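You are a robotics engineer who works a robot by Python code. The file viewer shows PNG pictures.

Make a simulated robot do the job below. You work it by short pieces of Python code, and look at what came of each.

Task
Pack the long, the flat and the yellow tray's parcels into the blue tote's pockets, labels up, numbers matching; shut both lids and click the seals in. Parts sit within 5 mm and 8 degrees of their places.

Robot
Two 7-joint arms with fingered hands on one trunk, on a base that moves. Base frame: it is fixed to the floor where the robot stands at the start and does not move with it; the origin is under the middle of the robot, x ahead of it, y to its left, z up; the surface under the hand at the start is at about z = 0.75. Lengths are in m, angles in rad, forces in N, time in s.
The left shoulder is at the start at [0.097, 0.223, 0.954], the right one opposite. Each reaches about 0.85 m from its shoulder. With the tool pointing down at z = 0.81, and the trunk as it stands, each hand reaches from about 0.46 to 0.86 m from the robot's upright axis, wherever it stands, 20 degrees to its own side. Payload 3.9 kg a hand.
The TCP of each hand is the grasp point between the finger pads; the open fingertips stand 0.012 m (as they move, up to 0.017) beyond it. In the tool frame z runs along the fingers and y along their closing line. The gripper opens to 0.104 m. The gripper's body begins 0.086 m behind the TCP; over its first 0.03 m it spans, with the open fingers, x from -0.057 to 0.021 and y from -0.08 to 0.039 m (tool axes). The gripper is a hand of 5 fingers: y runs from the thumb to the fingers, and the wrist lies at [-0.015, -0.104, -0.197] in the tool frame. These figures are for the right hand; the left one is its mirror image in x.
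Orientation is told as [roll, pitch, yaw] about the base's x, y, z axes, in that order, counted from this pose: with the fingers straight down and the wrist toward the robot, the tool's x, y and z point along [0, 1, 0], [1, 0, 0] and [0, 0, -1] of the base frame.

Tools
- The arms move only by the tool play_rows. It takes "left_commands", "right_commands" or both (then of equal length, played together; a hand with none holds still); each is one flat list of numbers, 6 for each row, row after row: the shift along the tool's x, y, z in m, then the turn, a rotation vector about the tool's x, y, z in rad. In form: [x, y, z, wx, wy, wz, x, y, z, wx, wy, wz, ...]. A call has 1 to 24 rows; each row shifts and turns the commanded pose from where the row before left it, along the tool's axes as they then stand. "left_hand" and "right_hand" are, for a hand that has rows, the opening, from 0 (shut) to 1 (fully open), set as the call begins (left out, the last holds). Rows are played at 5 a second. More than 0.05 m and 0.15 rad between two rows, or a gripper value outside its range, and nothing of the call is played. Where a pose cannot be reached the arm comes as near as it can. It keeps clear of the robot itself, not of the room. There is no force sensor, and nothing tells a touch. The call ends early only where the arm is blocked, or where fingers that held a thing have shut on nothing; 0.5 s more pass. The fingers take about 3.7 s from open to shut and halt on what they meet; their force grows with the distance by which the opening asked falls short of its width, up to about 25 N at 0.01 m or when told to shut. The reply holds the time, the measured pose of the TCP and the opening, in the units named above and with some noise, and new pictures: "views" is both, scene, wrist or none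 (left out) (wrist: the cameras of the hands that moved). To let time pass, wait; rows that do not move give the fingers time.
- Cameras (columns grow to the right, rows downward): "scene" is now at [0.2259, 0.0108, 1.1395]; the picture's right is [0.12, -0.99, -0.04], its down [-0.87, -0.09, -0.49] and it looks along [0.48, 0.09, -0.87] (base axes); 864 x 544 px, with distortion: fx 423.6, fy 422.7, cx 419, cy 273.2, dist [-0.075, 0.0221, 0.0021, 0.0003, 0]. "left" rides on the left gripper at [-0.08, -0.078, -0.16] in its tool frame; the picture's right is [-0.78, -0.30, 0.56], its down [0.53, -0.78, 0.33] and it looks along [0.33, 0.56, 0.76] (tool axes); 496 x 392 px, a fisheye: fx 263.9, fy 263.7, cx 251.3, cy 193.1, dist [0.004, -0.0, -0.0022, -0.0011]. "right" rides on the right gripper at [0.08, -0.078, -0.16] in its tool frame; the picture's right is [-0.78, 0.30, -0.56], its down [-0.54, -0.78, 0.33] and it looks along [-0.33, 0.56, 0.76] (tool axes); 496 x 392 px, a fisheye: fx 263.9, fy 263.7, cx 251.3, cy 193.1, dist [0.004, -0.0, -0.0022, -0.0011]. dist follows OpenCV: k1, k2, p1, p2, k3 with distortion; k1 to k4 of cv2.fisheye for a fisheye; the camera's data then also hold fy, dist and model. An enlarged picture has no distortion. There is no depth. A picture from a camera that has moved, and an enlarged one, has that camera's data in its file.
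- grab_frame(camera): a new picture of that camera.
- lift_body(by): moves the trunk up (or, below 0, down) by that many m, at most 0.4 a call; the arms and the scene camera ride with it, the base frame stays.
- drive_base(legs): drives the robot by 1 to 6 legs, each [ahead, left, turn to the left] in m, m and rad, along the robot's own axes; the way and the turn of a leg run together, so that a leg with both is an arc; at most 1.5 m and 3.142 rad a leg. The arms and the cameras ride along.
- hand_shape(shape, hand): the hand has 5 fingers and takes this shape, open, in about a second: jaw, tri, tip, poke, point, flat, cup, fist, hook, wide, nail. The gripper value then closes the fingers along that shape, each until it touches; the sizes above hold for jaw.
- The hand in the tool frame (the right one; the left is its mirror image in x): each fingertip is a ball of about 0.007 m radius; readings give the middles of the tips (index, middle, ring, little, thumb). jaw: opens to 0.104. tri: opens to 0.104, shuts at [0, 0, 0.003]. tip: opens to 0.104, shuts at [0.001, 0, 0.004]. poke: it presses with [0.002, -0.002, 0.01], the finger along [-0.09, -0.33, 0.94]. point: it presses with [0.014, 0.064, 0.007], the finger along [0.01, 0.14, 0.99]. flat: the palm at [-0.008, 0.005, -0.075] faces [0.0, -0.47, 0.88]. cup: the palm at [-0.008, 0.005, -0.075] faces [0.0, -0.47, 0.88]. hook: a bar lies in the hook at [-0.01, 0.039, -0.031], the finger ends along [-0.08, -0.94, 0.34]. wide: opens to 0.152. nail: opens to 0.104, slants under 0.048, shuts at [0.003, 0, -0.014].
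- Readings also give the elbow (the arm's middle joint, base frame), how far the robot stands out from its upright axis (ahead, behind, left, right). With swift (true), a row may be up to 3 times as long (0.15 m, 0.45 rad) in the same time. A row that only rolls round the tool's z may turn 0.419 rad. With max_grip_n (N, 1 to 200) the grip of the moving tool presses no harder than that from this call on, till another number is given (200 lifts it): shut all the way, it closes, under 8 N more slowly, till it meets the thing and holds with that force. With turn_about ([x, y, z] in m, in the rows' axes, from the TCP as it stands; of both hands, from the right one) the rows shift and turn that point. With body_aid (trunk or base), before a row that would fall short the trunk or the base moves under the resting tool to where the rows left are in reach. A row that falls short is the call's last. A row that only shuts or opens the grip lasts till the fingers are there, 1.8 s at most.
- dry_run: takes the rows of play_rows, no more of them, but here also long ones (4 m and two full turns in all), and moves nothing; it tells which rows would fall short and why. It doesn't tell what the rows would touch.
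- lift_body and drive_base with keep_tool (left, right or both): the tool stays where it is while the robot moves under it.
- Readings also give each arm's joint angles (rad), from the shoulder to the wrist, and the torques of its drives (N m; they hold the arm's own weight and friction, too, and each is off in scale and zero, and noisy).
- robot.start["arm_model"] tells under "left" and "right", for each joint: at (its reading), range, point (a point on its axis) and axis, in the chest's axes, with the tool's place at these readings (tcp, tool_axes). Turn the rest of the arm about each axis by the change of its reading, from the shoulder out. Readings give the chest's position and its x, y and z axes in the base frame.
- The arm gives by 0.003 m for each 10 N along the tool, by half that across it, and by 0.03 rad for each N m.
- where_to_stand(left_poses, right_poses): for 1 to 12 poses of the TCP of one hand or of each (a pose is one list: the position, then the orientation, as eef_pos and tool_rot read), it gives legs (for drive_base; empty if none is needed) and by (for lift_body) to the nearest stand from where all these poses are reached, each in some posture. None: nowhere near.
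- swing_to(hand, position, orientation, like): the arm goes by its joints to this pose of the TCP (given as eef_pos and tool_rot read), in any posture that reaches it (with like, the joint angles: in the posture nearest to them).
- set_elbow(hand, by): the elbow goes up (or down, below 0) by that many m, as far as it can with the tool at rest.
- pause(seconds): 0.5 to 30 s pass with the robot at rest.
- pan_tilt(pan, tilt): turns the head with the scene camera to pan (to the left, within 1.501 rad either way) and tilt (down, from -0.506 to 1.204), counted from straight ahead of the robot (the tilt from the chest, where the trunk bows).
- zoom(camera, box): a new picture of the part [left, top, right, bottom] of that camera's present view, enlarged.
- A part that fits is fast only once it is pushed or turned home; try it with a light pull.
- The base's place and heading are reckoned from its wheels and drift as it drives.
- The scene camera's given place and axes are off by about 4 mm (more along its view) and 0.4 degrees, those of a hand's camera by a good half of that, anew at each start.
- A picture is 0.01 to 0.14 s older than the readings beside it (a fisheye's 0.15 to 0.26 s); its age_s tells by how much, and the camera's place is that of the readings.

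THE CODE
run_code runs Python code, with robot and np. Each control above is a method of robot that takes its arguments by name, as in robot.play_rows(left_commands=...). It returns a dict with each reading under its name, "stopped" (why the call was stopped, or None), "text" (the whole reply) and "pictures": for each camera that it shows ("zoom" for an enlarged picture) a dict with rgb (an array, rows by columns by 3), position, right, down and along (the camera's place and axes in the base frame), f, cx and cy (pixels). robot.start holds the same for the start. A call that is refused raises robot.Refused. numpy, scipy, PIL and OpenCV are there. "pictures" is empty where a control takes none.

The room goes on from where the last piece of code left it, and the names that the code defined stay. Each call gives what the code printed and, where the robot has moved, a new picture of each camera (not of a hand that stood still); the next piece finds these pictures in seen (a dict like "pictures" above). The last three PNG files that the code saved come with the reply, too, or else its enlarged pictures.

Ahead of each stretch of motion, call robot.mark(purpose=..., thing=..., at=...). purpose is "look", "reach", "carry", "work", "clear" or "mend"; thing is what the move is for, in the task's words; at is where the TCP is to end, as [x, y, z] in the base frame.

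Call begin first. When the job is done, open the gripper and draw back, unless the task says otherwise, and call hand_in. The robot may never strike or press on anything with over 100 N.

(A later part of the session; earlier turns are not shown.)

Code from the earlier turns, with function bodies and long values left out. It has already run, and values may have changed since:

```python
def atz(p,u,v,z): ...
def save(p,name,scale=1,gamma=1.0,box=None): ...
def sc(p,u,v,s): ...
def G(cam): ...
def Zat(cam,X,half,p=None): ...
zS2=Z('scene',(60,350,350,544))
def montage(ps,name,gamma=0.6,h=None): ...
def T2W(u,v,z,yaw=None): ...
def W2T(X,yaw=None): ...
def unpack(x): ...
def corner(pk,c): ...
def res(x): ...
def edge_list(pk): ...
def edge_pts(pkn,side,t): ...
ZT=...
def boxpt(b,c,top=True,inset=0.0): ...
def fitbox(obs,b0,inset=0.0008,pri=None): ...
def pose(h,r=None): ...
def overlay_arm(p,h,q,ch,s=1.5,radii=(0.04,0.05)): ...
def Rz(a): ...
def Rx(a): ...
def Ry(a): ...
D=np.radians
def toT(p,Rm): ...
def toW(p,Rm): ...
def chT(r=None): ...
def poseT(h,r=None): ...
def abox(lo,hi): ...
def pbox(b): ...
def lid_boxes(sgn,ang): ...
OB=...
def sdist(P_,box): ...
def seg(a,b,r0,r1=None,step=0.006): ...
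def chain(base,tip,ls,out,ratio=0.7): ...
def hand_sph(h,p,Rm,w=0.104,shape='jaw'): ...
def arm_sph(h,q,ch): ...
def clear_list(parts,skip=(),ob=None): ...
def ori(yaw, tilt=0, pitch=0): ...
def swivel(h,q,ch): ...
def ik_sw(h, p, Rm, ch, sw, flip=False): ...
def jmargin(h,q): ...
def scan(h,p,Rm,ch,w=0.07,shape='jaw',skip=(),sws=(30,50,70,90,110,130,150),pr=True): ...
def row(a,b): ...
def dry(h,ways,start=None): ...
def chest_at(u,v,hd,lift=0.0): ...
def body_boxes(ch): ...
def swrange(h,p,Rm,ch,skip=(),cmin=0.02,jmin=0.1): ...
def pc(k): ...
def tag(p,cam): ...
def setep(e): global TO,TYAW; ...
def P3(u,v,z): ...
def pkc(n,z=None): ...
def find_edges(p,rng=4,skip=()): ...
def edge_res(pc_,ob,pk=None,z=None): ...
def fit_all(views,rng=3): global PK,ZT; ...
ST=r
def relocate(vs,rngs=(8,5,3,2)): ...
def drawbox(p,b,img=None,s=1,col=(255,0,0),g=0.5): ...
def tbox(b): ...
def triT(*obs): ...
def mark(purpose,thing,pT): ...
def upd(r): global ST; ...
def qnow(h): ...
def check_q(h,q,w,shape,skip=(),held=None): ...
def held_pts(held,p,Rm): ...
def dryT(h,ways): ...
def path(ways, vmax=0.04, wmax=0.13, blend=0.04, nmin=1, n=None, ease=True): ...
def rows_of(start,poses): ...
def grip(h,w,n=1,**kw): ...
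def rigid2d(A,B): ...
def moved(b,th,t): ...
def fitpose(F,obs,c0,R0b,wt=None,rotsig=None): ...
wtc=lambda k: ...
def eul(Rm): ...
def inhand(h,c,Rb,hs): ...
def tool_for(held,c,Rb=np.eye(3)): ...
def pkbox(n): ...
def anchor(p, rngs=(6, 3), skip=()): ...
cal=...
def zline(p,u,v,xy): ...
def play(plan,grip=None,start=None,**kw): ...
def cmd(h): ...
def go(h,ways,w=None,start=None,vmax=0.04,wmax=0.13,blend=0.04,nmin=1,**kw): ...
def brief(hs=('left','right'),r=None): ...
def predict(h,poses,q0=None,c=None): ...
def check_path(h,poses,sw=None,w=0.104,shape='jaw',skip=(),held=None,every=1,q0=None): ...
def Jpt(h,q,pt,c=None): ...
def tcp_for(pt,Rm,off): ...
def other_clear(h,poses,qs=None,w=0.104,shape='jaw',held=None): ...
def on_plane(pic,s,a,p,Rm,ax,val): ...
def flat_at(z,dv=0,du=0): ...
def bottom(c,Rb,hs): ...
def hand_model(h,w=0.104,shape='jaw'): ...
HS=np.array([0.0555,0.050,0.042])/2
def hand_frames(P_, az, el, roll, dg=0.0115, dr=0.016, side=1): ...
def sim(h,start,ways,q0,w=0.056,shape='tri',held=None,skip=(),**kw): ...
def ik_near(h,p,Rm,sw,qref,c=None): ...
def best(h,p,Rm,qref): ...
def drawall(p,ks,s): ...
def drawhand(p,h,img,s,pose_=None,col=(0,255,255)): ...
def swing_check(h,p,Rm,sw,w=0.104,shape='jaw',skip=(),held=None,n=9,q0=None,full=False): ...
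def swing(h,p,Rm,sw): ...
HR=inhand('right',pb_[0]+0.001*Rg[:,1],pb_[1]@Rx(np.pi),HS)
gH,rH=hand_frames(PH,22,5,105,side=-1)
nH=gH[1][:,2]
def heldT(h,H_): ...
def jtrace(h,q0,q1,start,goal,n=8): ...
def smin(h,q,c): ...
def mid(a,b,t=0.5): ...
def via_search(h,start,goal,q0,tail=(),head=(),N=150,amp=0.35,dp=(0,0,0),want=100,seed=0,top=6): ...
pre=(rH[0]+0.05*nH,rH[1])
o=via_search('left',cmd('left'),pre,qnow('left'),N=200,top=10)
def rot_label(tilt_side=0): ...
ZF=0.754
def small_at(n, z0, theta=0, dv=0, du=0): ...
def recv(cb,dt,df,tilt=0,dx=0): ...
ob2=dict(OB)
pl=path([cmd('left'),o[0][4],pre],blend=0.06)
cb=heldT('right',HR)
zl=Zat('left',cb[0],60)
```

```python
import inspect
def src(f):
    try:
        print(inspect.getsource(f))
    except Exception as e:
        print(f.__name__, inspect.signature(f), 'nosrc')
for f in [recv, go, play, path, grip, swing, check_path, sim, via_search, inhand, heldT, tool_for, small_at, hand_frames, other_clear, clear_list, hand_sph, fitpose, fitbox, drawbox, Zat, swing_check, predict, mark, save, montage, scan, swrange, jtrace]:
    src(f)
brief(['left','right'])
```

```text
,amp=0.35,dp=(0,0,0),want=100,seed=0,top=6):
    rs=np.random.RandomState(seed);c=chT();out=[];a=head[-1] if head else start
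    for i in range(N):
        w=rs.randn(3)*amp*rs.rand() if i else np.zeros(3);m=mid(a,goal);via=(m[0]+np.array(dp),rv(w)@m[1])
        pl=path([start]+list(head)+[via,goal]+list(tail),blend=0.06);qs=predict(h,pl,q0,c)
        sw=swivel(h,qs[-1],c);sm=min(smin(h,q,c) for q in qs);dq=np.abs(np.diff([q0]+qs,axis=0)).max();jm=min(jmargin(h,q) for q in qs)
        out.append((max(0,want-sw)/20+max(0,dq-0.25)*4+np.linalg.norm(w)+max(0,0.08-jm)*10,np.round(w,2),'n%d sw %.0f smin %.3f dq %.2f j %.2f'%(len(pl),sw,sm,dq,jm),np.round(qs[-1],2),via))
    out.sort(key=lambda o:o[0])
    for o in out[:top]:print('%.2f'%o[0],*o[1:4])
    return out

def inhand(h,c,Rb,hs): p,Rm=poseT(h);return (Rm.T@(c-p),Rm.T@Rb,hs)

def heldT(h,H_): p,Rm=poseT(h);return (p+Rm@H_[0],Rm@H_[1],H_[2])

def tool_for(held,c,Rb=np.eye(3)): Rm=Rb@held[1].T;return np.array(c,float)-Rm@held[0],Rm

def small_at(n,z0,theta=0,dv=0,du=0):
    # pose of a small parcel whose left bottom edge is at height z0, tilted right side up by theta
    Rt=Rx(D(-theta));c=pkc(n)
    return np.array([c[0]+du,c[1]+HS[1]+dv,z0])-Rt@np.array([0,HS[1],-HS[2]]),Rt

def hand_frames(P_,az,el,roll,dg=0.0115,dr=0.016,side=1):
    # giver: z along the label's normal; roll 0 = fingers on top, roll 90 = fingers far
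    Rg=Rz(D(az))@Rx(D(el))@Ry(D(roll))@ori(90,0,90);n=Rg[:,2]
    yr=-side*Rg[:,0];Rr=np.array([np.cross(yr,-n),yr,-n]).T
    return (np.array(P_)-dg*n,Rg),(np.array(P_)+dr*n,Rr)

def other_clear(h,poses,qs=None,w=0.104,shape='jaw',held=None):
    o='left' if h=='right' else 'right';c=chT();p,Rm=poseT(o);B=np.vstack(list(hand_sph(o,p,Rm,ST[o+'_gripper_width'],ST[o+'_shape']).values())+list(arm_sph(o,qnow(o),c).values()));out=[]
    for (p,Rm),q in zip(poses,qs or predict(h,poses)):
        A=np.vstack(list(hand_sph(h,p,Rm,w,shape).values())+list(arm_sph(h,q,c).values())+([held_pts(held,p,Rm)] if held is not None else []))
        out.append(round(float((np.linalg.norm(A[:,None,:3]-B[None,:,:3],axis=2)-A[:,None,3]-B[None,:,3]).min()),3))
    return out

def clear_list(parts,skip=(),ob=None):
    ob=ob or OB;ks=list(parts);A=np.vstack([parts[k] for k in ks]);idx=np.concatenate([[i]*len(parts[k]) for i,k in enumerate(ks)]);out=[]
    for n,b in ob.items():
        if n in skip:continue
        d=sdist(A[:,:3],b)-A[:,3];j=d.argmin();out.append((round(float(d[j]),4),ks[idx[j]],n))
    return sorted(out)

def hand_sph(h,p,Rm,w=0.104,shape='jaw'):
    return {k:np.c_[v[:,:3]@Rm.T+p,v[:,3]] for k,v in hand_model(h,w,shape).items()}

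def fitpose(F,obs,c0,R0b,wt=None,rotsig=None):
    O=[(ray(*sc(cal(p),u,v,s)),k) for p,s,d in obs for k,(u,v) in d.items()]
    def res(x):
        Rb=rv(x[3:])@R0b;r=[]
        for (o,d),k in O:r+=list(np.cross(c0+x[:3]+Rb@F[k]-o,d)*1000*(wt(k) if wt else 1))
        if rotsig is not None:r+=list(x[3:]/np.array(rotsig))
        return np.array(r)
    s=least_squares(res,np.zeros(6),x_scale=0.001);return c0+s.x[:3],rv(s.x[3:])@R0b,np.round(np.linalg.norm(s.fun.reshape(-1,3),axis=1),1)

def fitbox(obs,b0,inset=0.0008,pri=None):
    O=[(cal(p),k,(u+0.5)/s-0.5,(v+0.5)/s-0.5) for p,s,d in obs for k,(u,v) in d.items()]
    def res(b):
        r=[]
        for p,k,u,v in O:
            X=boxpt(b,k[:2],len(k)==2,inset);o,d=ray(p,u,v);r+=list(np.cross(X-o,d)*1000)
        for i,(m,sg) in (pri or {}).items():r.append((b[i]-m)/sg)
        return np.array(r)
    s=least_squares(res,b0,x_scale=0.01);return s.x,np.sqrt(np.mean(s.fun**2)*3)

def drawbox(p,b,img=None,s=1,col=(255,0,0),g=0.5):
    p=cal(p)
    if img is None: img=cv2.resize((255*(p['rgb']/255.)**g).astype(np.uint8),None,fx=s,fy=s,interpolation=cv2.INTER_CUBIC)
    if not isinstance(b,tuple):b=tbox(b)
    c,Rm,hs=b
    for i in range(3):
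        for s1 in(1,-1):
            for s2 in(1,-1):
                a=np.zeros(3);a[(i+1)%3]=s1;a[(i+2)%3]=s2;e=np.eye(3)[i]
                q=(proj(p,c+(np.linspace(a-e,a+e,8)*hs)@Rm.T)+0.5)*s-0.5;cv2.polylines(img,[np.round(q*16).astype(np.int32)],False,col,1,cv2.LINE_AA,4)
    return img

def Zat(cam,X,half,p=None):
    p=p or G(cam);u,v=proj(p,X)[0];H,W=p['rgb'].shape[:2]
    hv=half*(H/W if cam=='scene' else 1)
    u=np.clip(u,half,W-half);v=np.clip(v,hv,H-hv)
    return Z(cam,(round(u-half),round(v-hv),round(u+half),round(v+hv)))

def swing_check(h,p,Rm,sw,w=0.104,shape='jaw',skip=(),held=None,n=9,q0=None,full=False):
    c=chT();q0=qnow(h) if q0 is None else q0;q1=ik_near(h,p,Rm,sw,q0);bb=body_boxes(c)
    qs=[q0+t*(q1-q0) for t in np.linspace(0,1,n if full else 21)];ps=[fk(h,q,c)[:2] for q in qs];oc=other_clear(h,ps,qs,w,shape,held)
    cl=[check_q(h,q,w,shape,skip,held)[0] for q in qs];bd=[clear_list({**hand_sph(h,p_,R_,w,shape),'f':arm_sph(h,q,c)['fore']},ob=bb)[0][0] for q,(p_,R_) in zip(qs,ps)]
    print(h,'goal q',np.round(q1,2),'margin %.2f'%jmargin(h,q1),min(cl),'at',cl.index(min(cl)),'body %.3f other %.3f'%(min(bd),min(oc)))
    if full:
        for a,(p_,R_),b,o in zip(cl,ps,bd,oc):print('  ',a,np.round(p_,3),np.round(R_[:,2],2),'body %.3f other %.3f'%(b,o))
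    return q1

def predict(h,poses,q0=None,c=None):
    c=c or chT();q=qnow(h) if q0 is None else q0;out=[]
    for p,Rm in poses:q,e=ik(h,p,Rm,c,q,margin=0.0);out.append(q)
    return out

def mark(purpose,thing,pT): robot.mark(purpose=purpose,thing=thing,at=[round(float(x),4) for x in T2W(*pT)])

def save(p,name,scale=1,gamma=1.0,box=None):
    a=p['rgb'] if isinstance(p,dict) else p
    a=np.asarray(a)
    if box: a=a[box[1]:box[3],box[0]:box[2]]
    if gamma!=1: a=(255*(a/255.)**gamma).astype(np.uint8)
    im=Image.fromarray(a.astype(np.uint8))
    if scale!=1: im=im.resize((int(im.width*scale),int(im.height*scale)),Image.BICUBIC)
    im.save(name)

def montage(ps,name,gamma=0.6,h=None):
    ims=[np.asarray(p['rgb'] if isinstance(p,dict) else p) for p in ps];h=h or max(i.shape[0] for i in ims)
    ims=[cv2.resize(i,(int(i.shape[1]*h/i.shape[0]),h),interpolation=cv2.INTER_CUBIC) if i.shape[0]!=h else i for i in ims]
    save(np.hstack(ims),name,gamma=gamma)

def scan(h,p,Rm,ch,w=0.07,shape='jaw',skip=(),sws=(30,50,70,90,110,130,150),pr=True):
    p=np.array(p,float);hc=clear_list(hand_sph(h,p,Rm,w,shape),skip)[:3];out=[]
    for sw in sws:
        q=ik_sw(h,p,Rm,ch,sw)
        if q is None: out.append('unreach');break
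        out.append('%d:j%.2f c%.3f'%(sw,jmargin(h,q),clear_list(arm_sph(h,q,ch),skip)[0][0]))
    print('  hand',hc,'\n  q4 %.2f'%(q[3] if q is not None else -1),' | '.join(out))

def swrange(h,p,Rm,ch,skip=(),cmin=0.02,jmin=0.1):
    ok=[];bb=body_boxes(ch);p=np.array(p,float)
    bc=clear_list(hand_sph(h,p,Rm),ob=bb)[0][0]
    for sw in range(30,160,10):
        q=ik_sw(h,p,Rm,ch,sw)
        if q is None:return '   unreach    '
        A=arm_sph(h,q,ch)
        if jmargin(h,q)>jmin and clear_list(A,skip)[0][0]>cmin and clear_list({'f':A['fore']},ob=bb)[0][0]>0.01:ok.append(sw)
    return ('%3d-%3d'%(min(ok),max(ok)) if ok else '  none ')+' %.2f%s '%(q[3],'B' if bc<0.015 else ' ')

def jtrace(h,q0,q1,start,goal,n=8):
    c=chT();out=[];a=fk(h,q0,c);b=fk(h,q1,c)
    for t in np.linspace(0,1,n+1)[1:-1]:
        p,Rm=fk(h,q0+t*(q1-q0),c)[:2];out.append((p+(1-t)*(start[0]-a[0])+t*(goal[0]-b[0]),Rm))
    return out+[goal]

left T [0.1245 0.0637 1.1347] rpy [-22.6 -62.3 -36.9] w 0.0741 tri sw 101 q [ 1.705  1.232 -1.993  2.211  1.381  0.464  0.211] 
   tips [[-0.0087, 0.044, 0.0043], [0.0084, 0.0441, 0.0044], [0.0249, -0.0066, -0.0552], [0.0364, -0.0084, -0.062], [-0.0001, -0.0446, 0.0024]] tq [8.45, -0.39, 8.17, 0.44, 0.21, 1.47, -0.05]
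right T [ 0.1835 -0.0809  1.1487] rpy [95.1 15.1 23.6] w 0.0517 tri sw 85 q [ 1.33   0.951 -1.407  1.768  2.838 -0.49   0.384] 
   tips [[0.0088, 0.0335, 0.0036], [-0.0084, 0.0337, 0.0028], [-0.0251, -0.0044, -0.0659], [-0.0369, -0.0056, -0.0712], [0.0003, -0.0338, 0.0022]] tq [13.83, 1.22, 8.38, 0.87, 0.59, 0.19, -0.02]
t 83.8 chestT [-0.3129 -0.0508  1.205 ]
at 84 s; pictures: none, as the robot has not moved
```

```python
cb=heldT('right',HR)
rT=recv(cb,0.0075,0.0075,tilt=-10)
nb=cb[1][:,2]
print('box',np.round(cb[0],4),np.round(cb[1],3),cb[2],'nH',np.round(nH,3))
print('rT',np.round(rT[0],4),np.round(rT[1],3))
pre=(rT[0]+nb*0.035,rT[1])
pl=path([cmd('left'),pre],blend=0.03)
q1=check_path('left',pl,None,0.074,'tri')
print(other_clear('left',pl,None,0.074,'tri'))
pl2=path([pre,rT],vmax=0.02)
qs=predict('left',pl2,q1)
print(other_clear('left',pl2,qs,0.074,'tri'),other_clear('left',pl2,qs,0.05,'tri'))
for w in (0.074,0.066,0.05):
    print(w,clear_list(hand_sph('left',*rT,w,'tri'),ob={'b':cb})[:1],[ (k,round(float((sdist(v[:,:3],cb)-v[:,3]).min()),4)) for k,v in hand_sph('left',*rT,w,'tri').items()])
# where the tips land in the box frame
for h,(p,Rm),w in (('left',rT,0.05),('right',poseT('right'),0.0555)):
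    hs=hand_sph(h,p,Rm,w,'tri')
    print(h,{k:np.round((hs[k][-1,:3]-cb[0])@cb[1],4) for k in ('index','middle','thumb')})
```

```text
box [ 0.1786 -0.0697  1.1495] [[ 0.887 -0.26  -0.381]
 [ 0.381 -0.051  0.923]
 [-0.26  -0.964  0.054]] [0.0278 0.025  0.021 ] nH [-0.373  0.924  0.087]
rT [ 0.1727 -0.0543  1.1502] [[ 0.941  0.251  0.227]
 [ 0.216  0.073 -0.974]
 [-0.261  0.965  0.015]]
0 [0.127 0.057 1.137] sw 102 j0.34 (0.1184, 'neck', 'Llid_top') (0.1082, 'fore', 'Llid_top')  body 0.160
1 [0.134 0.039 1.14 ] sw 103 j0.40 (0.1004, 'neck', 'Llid_top') (0.0901, 'fore', 'Llid_top')  body 0.169
2 [0.142 0.019 1.144] sw 104 j0.49 (0.0828, 'neck', 'Llid_top') (0.0725, 'fore', 'Llid_top')  body 0.181
3 [ 0.15  -0.     1.148] sw 104 j0.58 (0.0706, 'neck', 'Llid_top') (0.0602, 'fore', 'Llid_top')  body 0.194
4 [ 0.157 -0.016  1.151] sw 103 j0.63 (0.0611, 'neck', 'Llid_far') (0.0509, 'fore', 'Llid_far')  body 0.206
5 [ 0.159 -0.022  1.152] sw 103 j0.64 (0.0544, 'neck', 'Llid_far') (0.0441, 'fore', 'Llid_far')  body 0.211
[0.116, 0.101, 0.085, 0.07, 0.06, 0.056]
[0.052, 0.042, 0.035, 0.033] [0.046, 0.035, 0.027, 0.025]
0.074 [(0.0117, 'index', 'b')] [('index', 0.0117), ('middle', 0.0117), ('ring', 0.0145), ('little', 0.0263), ('thumb', 0.012), ('palm', 0.0552), ('neck', 0.0924), ('cam', 0.1499)]
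0.066 [(0.0077, 'index', 'b')] [('index', 0.0077), ('middle', 0.0077), ('ring', 0.0145), ('little', 0.0263), ('thumb', 0.008), ('palm', 0.0552), ('neck', 0.0924), ('cam', 0.1499)]
0.05 [(-0.0003, 'index', 'b')] [('index', -0.0003), ('middle', -0.0003), ('ring', 0.0145), ('little', 0.0263), ('thumb', 0.0), ('palm', 0.0552), ('neck', 0.0924), ('cam', 0.1499)]
left {'index': array([-0.0088, -0.032 ,  0.0153]), 'middle': array([ 0.009 , -0.032 ,  0.0122]), 'thumb': array([0.0002, 0.033 , 0.0137])}
right {'index': array([ 0.0351, -0.0089, -0.0089]), 'middle': array([ 0.0351,  0.0091, -0.0083]), 'thumb': array([-0.0354, -0.0001, -0.0105])}
at 84 s; pictures: none, as the robot has not moved
```

```python
check_path('left',pl2,None,0.074,'tri',q0=q1)
mark('reach','parcel 4',rT[0])
pre=(rT[0]+nb*0.028,rT[1])
go('left',[pre],w=0.070)
brief(['left'])
cb=heldT('right',HR)
gl=G('left');zl=Zat('left',cb[0],110,gl);gs=G('scene');zs=Zat('scene',cb[0],110,gs)
i1=drawhand(zl,'left',drawbox(zl,cb,s=2),2);i2=drawhand(zs,'left',drawbox(zs,cb,s=1),1)
montage([i1,i2],'a.png',gamma=1,h=700)
```

```text
0 [ 0.162 -0.027  1.152] sw 103 j0.65 (0.0539, 'neck', 'Llid_far') (0.0437, 'fore', 'Llid_far')  body 0.213
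1 [ 0.167 -0.04   1.151] sw 102 j0.66 (0.0542, 'neck', 'Llid_far') (0.0438, 'fore', 'Llid_far')  body 0.217
2 [ 0.171 -0.05   1.15 ] sw 102 j0.66 (0.0558, 'neck', 'Llid_far') (0.0455, 'fore', 'Llid_far')  body 0.221
3 [ 0.173 -0.054  1.15 ] sw 102 j0.67 (0.0568, 'neck', 'Llid_far') (0.0465, 'fore', 'Llid_far')  body 0.223
left err mm [ 0.3  0.8 -1.9] deg [ 0.06 -0.32 -0.24]
["left joints allow a turn about the tool's z of: [4.014, -4.014]"]
left T [ 0.1623 -0.0277  1.1498] rpy [-93.4 -75.2  16.2] w 0.0691 tri sw 102 q [ 1.452  0.752 -1.909  1.812  1.281  1.031  0.407] 
   tips [[-0.0087, 0.0421, 0.004], [0.0096, 0.0412, 0.0046], [0.0249, -0.0066, -0.0552], [0.0364, -0.0084, -0.062], [-0.0004, -0.0427, 0.003]] tq [13.17, 1.1, 8.33, 1.06, 0.13, 1.13, 0.01]
t 86.2 chestT [-0.312  -0.0519  1.2054]
at 86 s; pictures: scene, left, a.png
```

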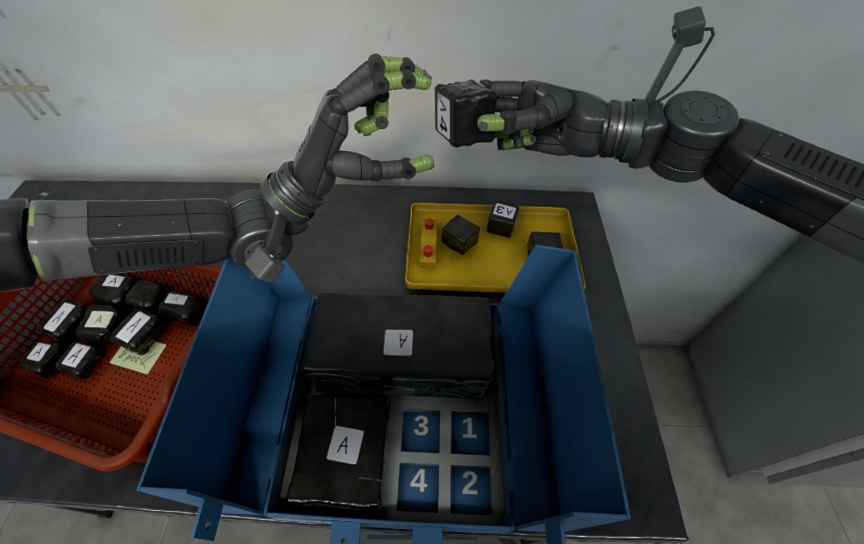

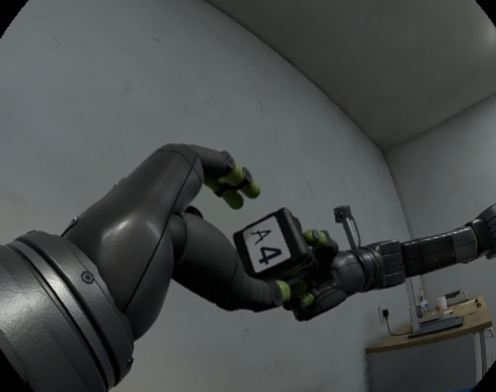

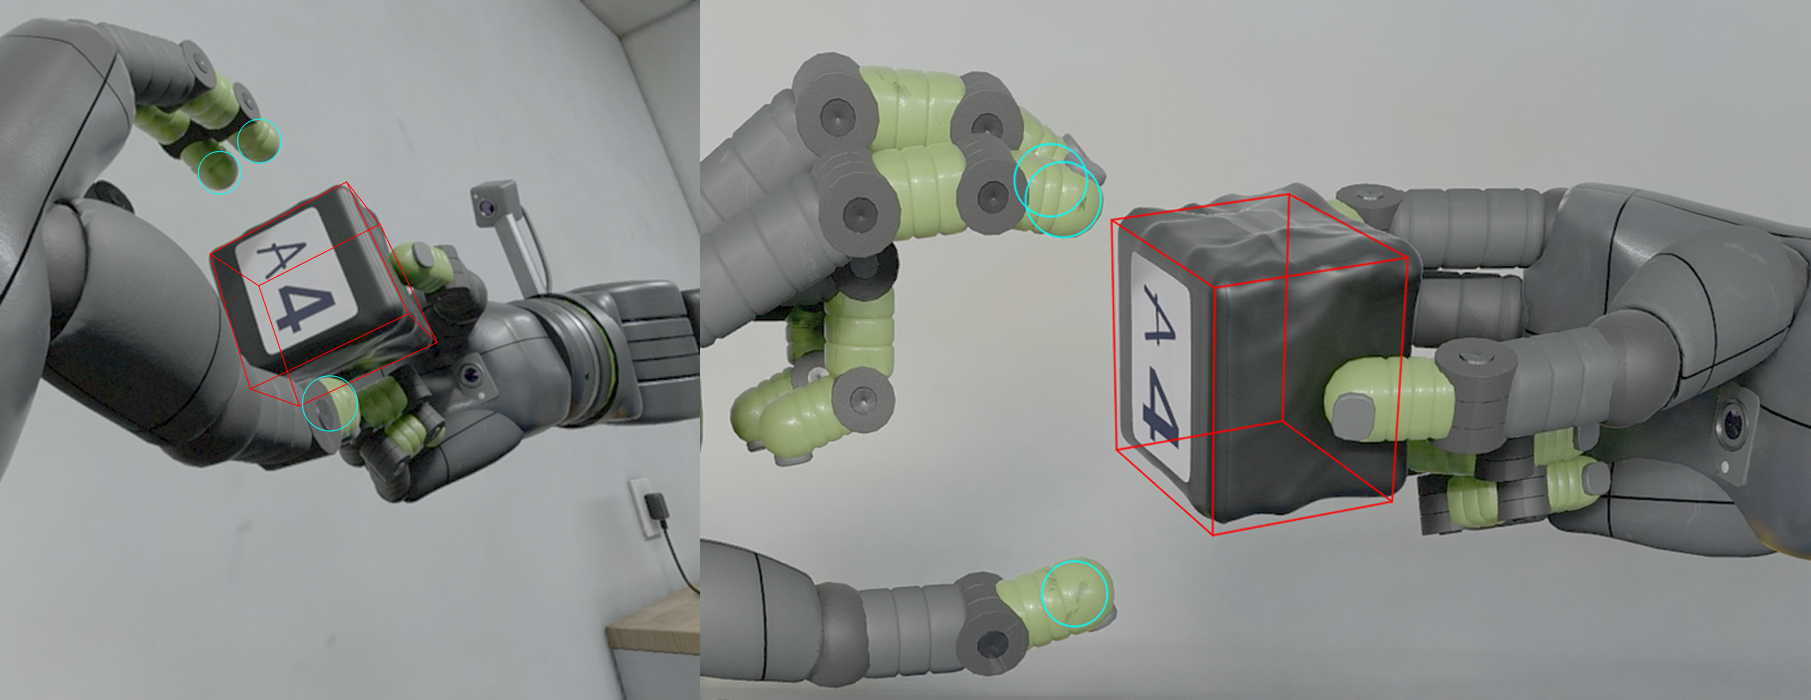

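```python
for d in (0.0075,0.010):
    cb4=(pkc('4',ZF+HS[2])+[0,0.002,0],np.eye(3),HS)
    p_,R_=recv(cb4,d,d,tilt=-10)
    for w in (0.05,0.058):
        print(d,w,clear_list(hand_sph('left',p_,R_,w,'tri'))[:4])
scan('left',p_,R_,chT(),0.056,'tri',sws=(70,80,90,100,110,120,130))
```

```text
0.0075 0.05 [(0.0021, 'thumb', 'pflat'), (0.0119, 'middle', 'insert'), (0.0299, 'middle', 'table'), (0.0328, 'index', 'wN')]
0.0075 0.058 [(-0.0007, 'thumb', 'pflat'), (0.012, 'middle', 'insert'), (0.03, 'middle', 'table'), (0.0328, 'index', 'wN')]
0.01 0.05 [(0.0008, 'thumb', 'pflat'), (0.0094, 'middle', 'insert'), (0.0274, 'middle', 'table'), (0.0328, 'index', 'wN')]
0.01 0.058 [(-0.002, 'thumb', 'pflat'), (0.0095, 'middle', 'insert'), (0.0275, 'middle', 'table'), (0.0328, 'index', 'wN')]
  hand [(-0.0012, 'thumb', 'pflat'), (0.0094, 'middle', 'insert'), (0.0274, 'middle', 'table')] 
  q4 2.16 70:j0.35 c-0.022 | 80:j0.35 c-0.004 | 90:j0.35 c0.013 | 100:j0.35 c0.032 | 110:j0.27 c0.049 | 120:j0.13 c0.067 | 130:j0.01 c0.082
at 86 s; pictures: none, as the robot has not moved
```

```python
for dt,df in ((0.0075,0.0075),(0.0075,0.012),(0.0075,0.015),(0.006,0.012),(0.006,0.015)):
  for dv in (0,0.002):
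    cb4=(pkc('4',ZF+HS[2])+[0,dv,0],np.eye(3),HS)
    p_,R_=recv(cb4,dt,df,tilt=-10)
    print(dt,df,dv,[clear_list(hand_sph('left',p_,R_,w,'tri'))[:2] for w in (0.05,0.056)])
  scan('left',p_,R_,chT(),0.056,'tri',sws=(80,90,100,110,120))
```

```text
0.0075 0.0075 0 [[(0.0039, 'thumb', 'pflat'), (0.0119, 'middle', 'insert')], [(0.0018, 'thumb', 'pflat'), (0.0119, 'middle', 'insert')]]
0.0075 0.0075 0.002 [[(0.0021, 'thumb', 'pflat'), (0.0119, 'middle', 'insert')], [(0.0001, 'thumb', 'pflat'), (0.0119, 'middle', 'insert')]]
  hand [(0.0001, 'thumb', 'pflat'), (0.0119, 'middle', 'insert'), (0.0299, 'middle', 'table')] 
  q4 2.17 80:j0.35 c-0.003 | 90:j0.35 c0.015 | 100:j0.35 c0.033 | 110:j0.27 c0.051 | 120:j0.13 c0.068
0.0075 0.012 0 [[(0.0047, 'thumb', 'pflat'), (0.0073, 'middle', 'insert')], [(0.0027, 'thumb', 'pflat'), (0.0072, 'middle', 'insert')]]
0.0075 0.012 0.002 [[(0.0029, 'thumb', 'pflat'), (0.0073, 'middle', 'insert')], [(0.0009, 'thumb', 'pflat'), (0.0072, 'middle', 'insert')]]
  hand [(0.0009, 'thumb', 'pflat'), (0.0072, 'middle', 'insert'), (0.0252, 'middle', 'table')] 
  q4 2.16 80:j0.35 c0.003 | 90:j0.35 c0.023 | 100:j0.35 c0.043 | 110:j0.28 c0.064 | 120:j0.14 c0.082
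0.0075 0.015 0 [[(0.0043, 'middle', 'insert'), (0.0054, 'thumb', 'pflat')], [(0.0033, 'thumb', 'pflat'), (0.0041, 'middle', 'insert')]]
0.0075 0.015 0.002 [[(0.0036, 'thumb', 'pflat'), (0.0043, 'middle', 'insert')], [(0.0014, 'thumb', 'pflat'), (0.0041, 'middle', 'insert')]]
  hand [(0.0014, 'thumb', 'pflat'), (0.0041, 'middle', 'insert'), (0.0221, 'middle', 'table')] 
  q4 2.16 80:j0.36 c0.007 | 90:j0.36 c0.028 | 100:j0.36 c0.050 | 110:j0.28 c0.071 | 120:j0.15 c0.091
0.006 0.012 0 [[(0.0057, 'thumb', 'pflat'), (0.0073, 'middle', 'insert')], [(0.0035, 'thumb', 'pflat'), (0.0071, 'middle', 'insert')]]
0.006 0.012 0.002 [[(0.004, 'thumb', 'pflat'), (0.0073, 'middle', 'insert')], [(0.0017, 'thumb', 'pflat'), (0.0071, 'middle', 'insert')]]
  hand [(0.0017, 'thumb', 'pflat'), (0.0071, 'middle', 'insert'), (0.0251, 'middle', 'table')] 
  q4 2.16 80:j0.35 c0.006 | 90:j0.35 c0.026 | 100:j0.35 c0.048 | 110:j0.28 c0.069 | 120:j0.15 c0.088
0.006 0.015 0 [[(0.0043, 'middle', 'insert'), (0.0064, 'thumb', 'pflat')], [(0.004, 'middle', 'insert'), (0.0041, 'thumb', 'pflat')]]
0.006 0.015 0.002 [[(0.0043, 'middle', 'insert'), (0.0045, 'thumb', 'pflat')], [(0.0023, 'thumb', 'pflat'), (0.004, 'middle', 'insert')]]
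  hand [(0.0023, 'thumb', 'pflat'), (0.004, 'middle', 'insert'), (0.022, 'middle', 'table')] 
  q4 2.16 80:j0.36 c0.009 | 90:j0.36 c0.032 | 100:j0.36 c0.054 | 110:j0.28 c0.076 | 120:j0.16 c0.097
at 86 s; pictures: none, as the robot has not moved
```

```python
cb=heldT('right',HR)
rT=recv(cb,0.0075,0.011,tilt=-10)
off=np.array([-0.0003,-0.0006,0.0022])
mark('reach','parcel 4',rT[0])
go('left',[(rT[0]+off,rT[1])],w=0.064,vmax=0.02)
brief(['left','right'])
cb=heldT('right',HR)
for h in('left','right'):
    p,Rm=poseT(h);print(h,np.round((np.array(ST[h+'_fingertips'])[[0,1,4]]@Rm.T+p-cb[0])@cb[1],4).tolist())
gl=G('left');zl=Zat('left',cb[0],110,gl);gs=G('scene');zs=Zat('scene',cb[0],110,gs)
i1=drawhand(zl,'left',drawbox(zl,cb,s=2),2);i2=drawhand(zs,'left',drawbox(zs,cb,s=1),1)
montage([i1,i2],'a.png',gamma=1,h=700)
```

```text
left err mm [-0.5 -1.7  1. ] deg [ 0.07 -0.15 -0.  ]
["left joints allow a turn about the tool's z of: [4.014, -1.396]"]
left T [ 0.1752 -0.059   1.1528] rpy [-81.8 -74.3   4.4] w 0.0638 tri sw 102 q [ 1.487  0.672 -1.909  1.766  1.333  0.962  0.403] 
   tips [[-0.0089, 0.0389, 0.0037], [0.0095, 0.0388, 0.0035], [0.0249, -0.0066, -0.0552], [0.0364, -0.0084, -0.062], [0.0004, -0.0394, 0.0028]] tq [13.57, 1.16, 8.98, 0.8, 0.25, 1.05, -0.07]
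right T [ 0.1859 -0.0817  1.1481] rpy [95.1 15.1 23.6] w 0.0517 tri sw 85 q [ 1.33   0.951 -1.407  1.77   2.838 -0.49   0.384] 
   tips [[0.0079, 0.0351, 0.0043], [-0.0084, 0.0337, 0.0028], [-0.0251, -0.0044, -0.0659], [-0.0369, -0.0056, -0.0712], [0.0003, -0.0338, 0.0022]] tq [14.62, 1.88, 8.28, 1.3, 0.54, 0.17, -0.05]
t 87.4 chestT [-0.3121 -0.0519  1.2052]
left [[-0.0113, -0.0417, 0.0096], [0.0069, -0.0415, 0.0066], [-0.0017, 0.0366, 0.0114]]
right [[0.0354, -0.008, -0.008], [0.034, 0.0084, -0.009], [-0.0335, -0.0004, -0.0103]]
at 87 s; pictures: scene, left, a.png
```

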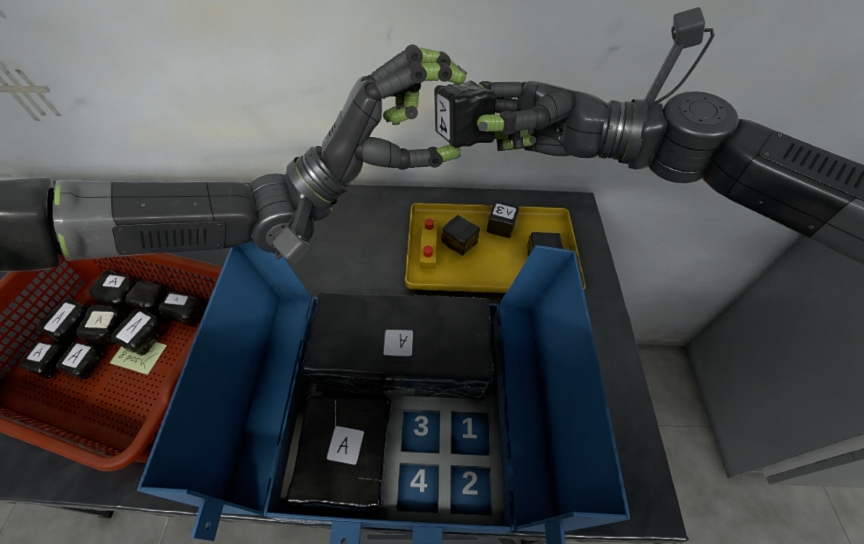

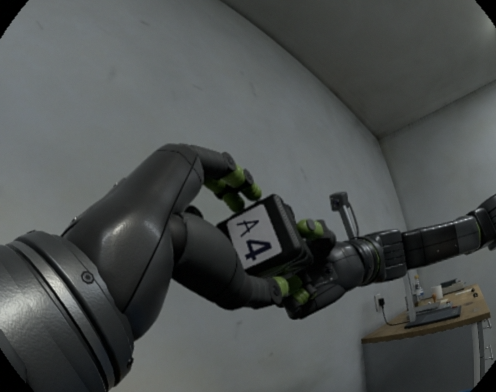

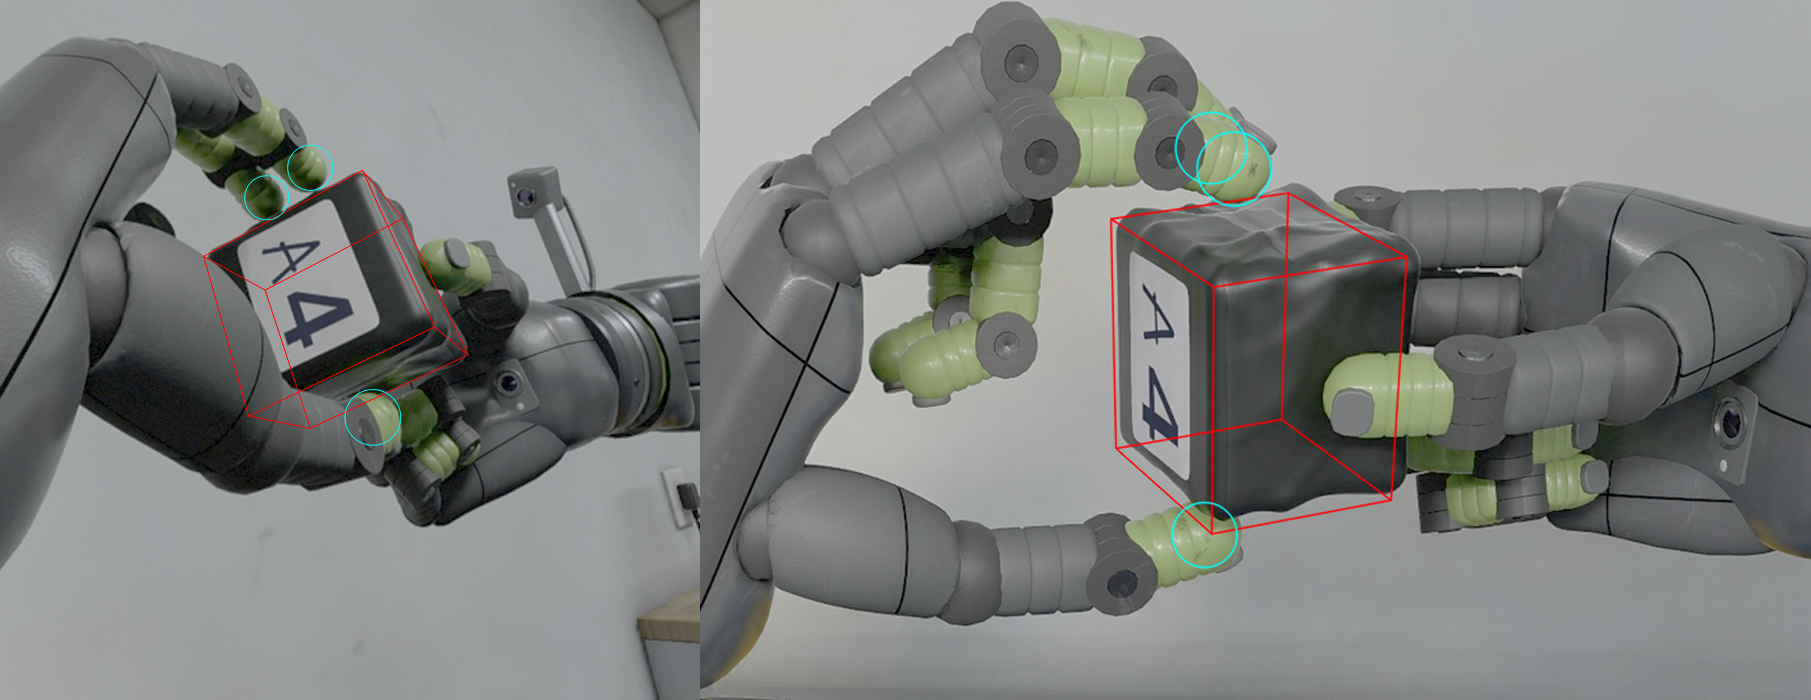

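```python
p,Rm=cmd('left')
play({'left':[(p-Rm[:,1]*0.0017,Rm)]},{'left':0.038},max_grip_n=14)
brief(['left','right'])
```

```text
left err mm [ 0.3 -1.7  0.9] deg [ 0.05 -0.27 -0.05]
["left joints allow a turn about the tool's z of: [4.014, -1.396]"]
left T [ 0.1755 -0.0591  1.1511] rpy [-81.9 -74.4   4.5] w 0.0493 tri sw 102 q [ 1.485  0.672 -1.909  1.768  1.333  0.962  0.398] 
   tips [[-0.0094, 0.032, 0.0036], [0.0095, 0.0321, 0.0039], [0.0254, -0.0072, -0.0555], [0.0364, -0.0084, -0.062], [0.0002, -0.0322, 0.0034]] tq [13.09, 0.75, 8.52, 0.55, 0.14, 1.06, -0.05]
right T [ 0.186 -0.082  1.148] rpy [95.1 15.1 23.6] w 0.0516 tri sw 85 q [ 1.328  0.953 -1.407  1.77   2.838 -0.49   0.382] 
   tips [[0.0079, 0.0351, 0.0043], [-0.0084, 0.0337, 0.0028], [-0.0251, -0.0044, -0.0659], [-0.0369, -0.0056, -0.0712], [0.0003, -0.0338, 0.0022]] tq [14.52, 1.08, 8.56, 1.09, 0.61, 0.18, 0.01]
t 88.1 chestT [-0.3121 -0.0519  1.2052]
at 88 s; pictures: scene, left
```

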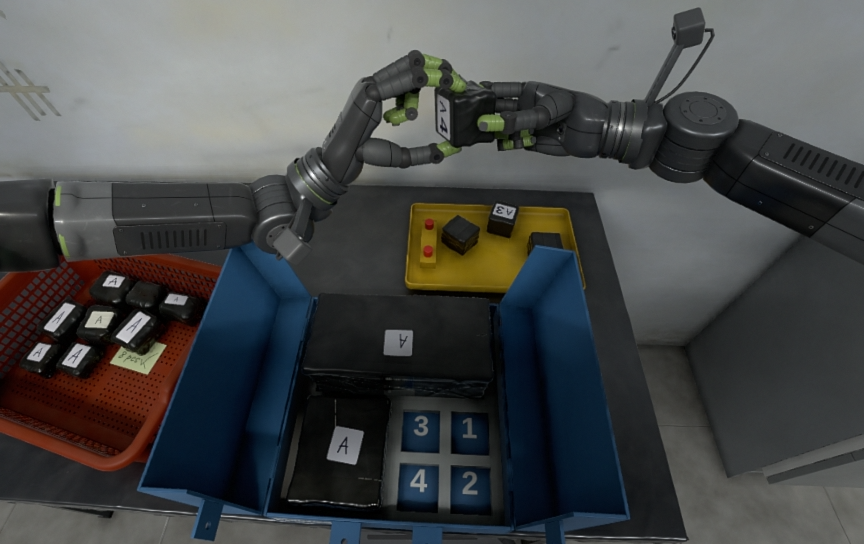

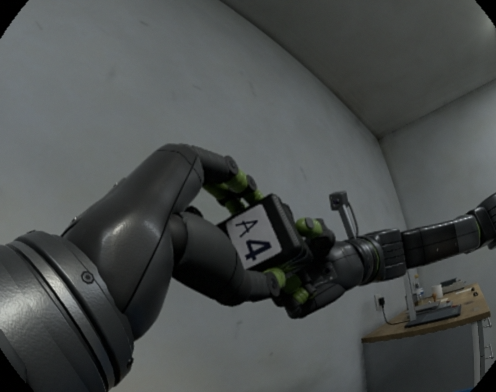

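```python
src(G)
r=robot.grab_frame(camera='left');print([k for k in r]);print(r['text'][:1500])
gl=G('left');zl=Zat('left',cb[0],110,gl);gs=G('scene');zs=Zat('scene',cb[0],110,gs)
cb=heldT('right',HR)
i1=drawhand(zl,'left',drawbox(zl,cb,s=2),2);i2=drawhand(zs,'left',drawbox(zs,cb,s=1),1)
montage([i1,i2],'a.png',gamma=1,h=700)
```

```text
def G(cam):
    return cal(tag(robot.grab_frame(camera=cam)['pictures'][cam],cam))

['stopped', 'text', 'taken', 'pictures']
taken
at 88 s; pictures: a.png
```

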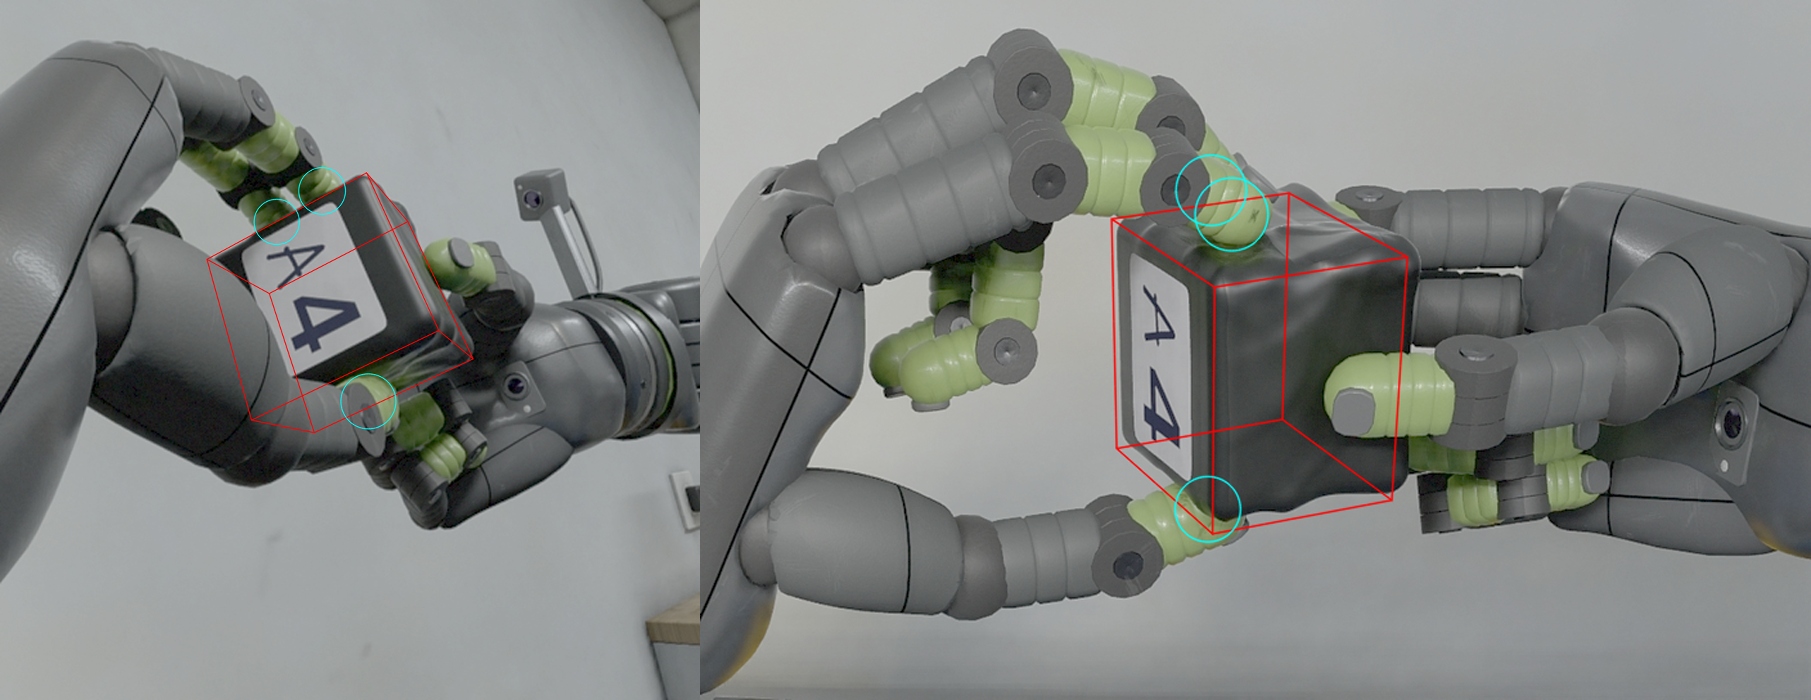

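```python
grip('left',0.038,max_grip_n=14)
print(ST['left_gripper_width'],[l for l in ST['text'].split('\n') if 'hold' in l or 'held' in l or 'touch' in l])
print(ST['text'])
```

```text
0.0468 []
clock: 88.9
left_eef_pos: [0.6016, 0.0355, 1.151]
left_tool_rot: [-1.43, -1.299, -0.084]
left_gripper_width: 0.0468
left_shape: tri
left_fingertips: [[-0.0086, 0.031, 0.0045], [0.0093, 0.0308, 0.0039], [0.0248, -0.0068, -0.0619], [0.0355, -0.0065, -0.0676], [-0.0002, -0.0306, 0.0025]]
left_joint angles: [1.485, 0.672, -1.909, 1.768, 1.332, 0.962, 0.398]
left_joint torques: [13.33, 0.68, 8.44, 0.5, 0.19, 1.09, -0.01]
left_elbow: [0.4716, 0.4964, 1.1695]
right_eef_pos: [0.6083, 0.0115, 1.148]
right_tool_rot: [1.66, 0.263, 0.25]
right_gripper_width: 0.0515
right_shape: tri
right_fingertips: [[0.0091, 0.0344, 0.0038], [-0.0084, 0.0337, 0.0028], [-0.0251, -0.0044, -0.0659], [-0.0369, -0.0056, -0.0712], [0.0003, -0.0338, 0.0022]]
right_joint angles: [1.33, 0.953, -1.408, 1.77, 2.838, -0.49, 0.384]
right_joint torques: [14.42, 1.53, 8.36, 1.07, 0.6, 0.21, -0.04]
right_elbow: [0.3018, -0.3795, 1.1555]
left joints allow a turn about the tool's z of: [4.014, -1.396]
trunk travel left (down, up): [-0.32, 0.072]
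robot x, y, heading: [0.1399, 0.1177, -0.115]
stands out: [0.545, 0.355, 0.486, 0.55]
chest position: [0.1217, 0.1214, 1.2052]
chest axes: [[0.9929, -0.1171, -0.0217], [0.1171, 0.9931, 0.0005], [0.0215, -0.003, 0.9998]]
head pan, tilt: [-0.002, 0.918]
at 89 s; pictures: scene
```

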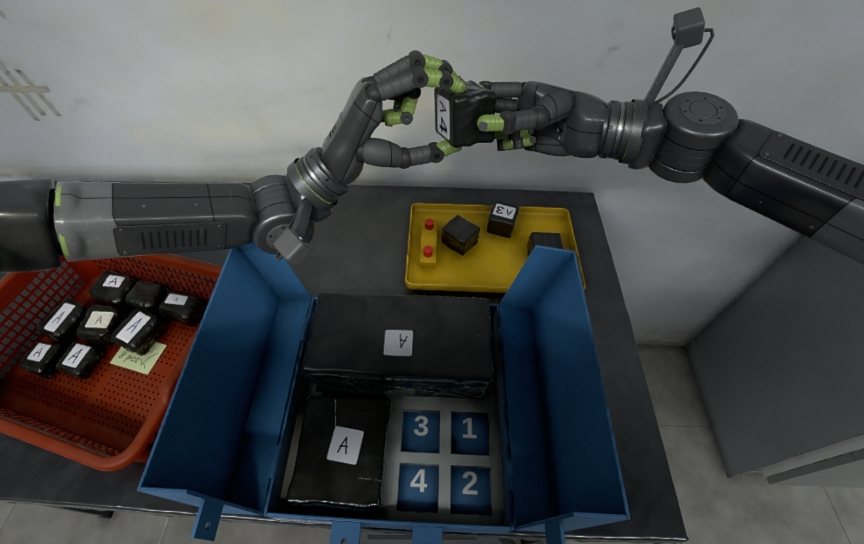

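```python
cb=heldT('right',HR)
HL=inhand('left',cb[0],cb[1],HS);print(np.round(HL[0],4),np.round(HL[1],3))
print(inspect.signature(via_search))
p4=tool_for(HL,pkc('4',ZF+HS[2])+[0,0.001,0]);print(np.round(p4[0],4),np.round(p4[1],3))
UP=np.array([0,0,1.])
st=cmd('left')
for via in ([],[(st[0]+[-0.08,0.02,-0.05],mid(st,p4)[1])],[(np.array([-0.0,-0.04,1.0]),mid(st,p4)[1])],[(np.array([-0.02,-0.06,1.0]),mid(st,p4)[1])]):
    sim('left',st,via+[(p4[0]+UP*0.1,p4[1]),(p4[0]+UP*0.035,p4[1])],qnow('left'),w=0.05,held=HL,blend=0.06)
o=via_search('left',st,(p4[0]+UP*0.1,p4[1]),qnow('left'),tail=[(p4[0]+UP*0.035,p4[1])],N=40,want=108)
```

```text
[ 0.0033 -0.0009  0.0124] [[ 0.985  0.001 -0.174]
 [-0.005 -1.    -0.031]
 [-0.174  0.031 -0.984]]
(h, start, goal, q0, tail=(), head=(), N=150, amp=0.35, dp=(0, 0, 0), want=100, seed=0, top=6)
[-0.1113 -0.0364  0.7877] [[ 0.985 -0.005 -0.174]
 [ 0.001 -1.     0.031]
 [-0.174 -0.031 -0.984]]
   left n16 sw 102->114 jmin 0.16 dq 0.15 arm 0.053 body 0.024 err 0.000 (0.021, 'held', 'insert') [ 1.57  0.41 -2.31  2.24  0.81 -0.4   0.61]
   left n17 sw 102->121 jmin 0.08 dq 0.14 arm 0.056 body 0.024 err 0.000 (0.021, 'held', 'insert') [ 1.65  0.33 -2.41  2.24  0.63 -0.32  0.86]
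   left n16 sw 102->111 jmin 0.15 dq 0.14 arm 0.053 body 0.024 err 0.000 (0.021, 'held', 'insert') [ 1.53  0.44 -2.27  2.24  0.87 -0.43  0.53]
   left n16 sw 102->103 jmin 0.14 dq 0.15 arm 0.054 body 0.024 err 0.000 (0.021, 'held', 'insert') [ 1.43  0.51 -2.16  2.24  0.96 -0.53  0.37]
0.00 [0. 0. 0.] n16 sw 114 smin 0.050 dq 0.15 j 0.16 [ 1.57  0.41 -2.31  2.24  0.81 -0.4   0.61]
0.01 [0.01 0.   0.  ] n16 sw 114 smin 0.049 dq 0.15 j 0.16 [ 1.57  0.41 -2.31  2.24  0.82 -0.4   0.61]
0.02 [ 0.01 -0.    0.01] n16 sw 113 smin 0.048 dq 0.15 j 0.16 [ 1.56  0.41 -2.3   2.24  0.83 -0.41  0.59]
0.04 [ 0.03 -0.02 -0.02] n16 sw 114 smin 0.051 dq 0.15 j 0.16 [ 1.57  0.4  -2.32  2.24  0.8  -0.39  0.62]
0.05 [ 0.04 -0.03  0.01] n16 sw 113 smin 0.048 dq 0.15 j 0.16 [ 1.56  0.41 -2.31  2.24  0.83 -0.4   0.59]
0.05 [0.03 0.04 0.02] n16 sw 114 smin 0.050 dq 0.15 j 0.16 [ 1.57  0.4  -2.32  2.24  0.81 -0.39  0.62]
at 89 s; pictures: none, as the robot has not moved
```

```python
dryT('left',[(p4[0]+UP*0.1,p4[1]),(p4[0]+UP*0.035,p4[1]),p4])
sR=cmd('right');back=(sR[0]-nH*0.05,sR[1])
print({k:np.round(OB[k][1][:,0],3) for k in('pB','pD','p3')})
for k,Rg_,w in(('D',ori(90,-15),0.07),('B',ori(50.2,0),0.066)):
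    g=(pc(k)+UP*0.0115,Rg_);print(k);scan('right',*g,chT(),w,'tri',skip=('p'+k,),sws=(60,70,80,90,100,110,120))
    o=via_search('right',sR,(g[0]+UP*0.13,Rg_),qnow('right'),head=[back],tail=[(g[0]+UP*0.045,Rg_)],N=60,want=97,top=4)
    globals()['o'+k]=o;globals()['g'+k]=g
```

```text
{'pB': array([0.64 , 0.768, 0.   ]), 'pD': array([0., 1., 0.]), 'p3': array([ 0.95 , -0.312,  0.   ])}
D
  hand [(0.0085, 'thumb', 'trayR'), (0.02, 'index', 'trayfloor'), (0.024, 'index', 'table')] 
  q4 0.80 60:j0.77 c0.097 | 70:j0.77 c0.101 | 80:j0.77 c0.104 | 90:j0.74 c0.106 | 100:j0.54 c0.108 | 110:j0.34 c0.110 | 120:j0.12 c0.110
1.15 [0. 0. 0.] n22 sw 86 smin 0.073 dq 0.15 j 0.02 [ 1.2   0.64 -1.41  0.94  2.02 -0.97 -1.61]
1.16 [0.01 0.   0.  ] n22 sw 86 smin 0.073 dq 0.15 j 0.02 [ 1.2   0.64 -1.41  0.94  2.02 -0.97 -1.61]
1.16 [-0.01  0.01  0.01] n22 sw 86 smin 0.073 dq 0.15 j 0.02 [ 1.2   0.64 -1.42  0.94  2.02 -0.96 -1.61]
1.16 [ 0.01  0.   -0.01] n22 sw 86 smin 0.073 dq 0.15 j 0.02 [ 1.2   0.64 -1.41  0.94  2.02 -0.97 -1.6 ]
B
  hand [(0.0022, 'index', 'seal2'), (0.0051, 'index', 'holder'), (0.0222, 'index', 'trayfloor')] 
  q4 0.74 60:j0.62 c-0.001 | 70:j0.64 c0.007 | 80:j0.65 c0.015 | 90:j0.66 c0.023 | 100:j0.65 c0.029 | 110:j0.60 c0.035 | 120:j0.42 c0.040
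0.59 [0. 0. 0.] n18 sw 101 smin 0.055 dq 0.13 j 0.02 [ 1.38  0.31 -1.81  0.89  1.86 -0.6  -0.4 ]
0.60 [0.01 0.   0.  ] n18 sw 101 smin 0.055 dq 0.13 j 0.02 [ 1.38  0.31 -1.81  0.89  1.86 -0.6  -0.4 ]
0.60 [ 0.01  0.   -0.01] n18 sw 101 smin 0.055 dq 0.13 j 0.02 [ 1.38  0.31 -1.81  0.89  1.86 -0.59 -0.4 ]
0.60 [-0.01  0.01  0.01] n18 sw 101 smin 0.055 dq 0.13 j 0.02 [ 1.38  0.31 -1.81  0.89  1.86 -0.6  -0.4 ]
at 89 s; pictures: scene
```

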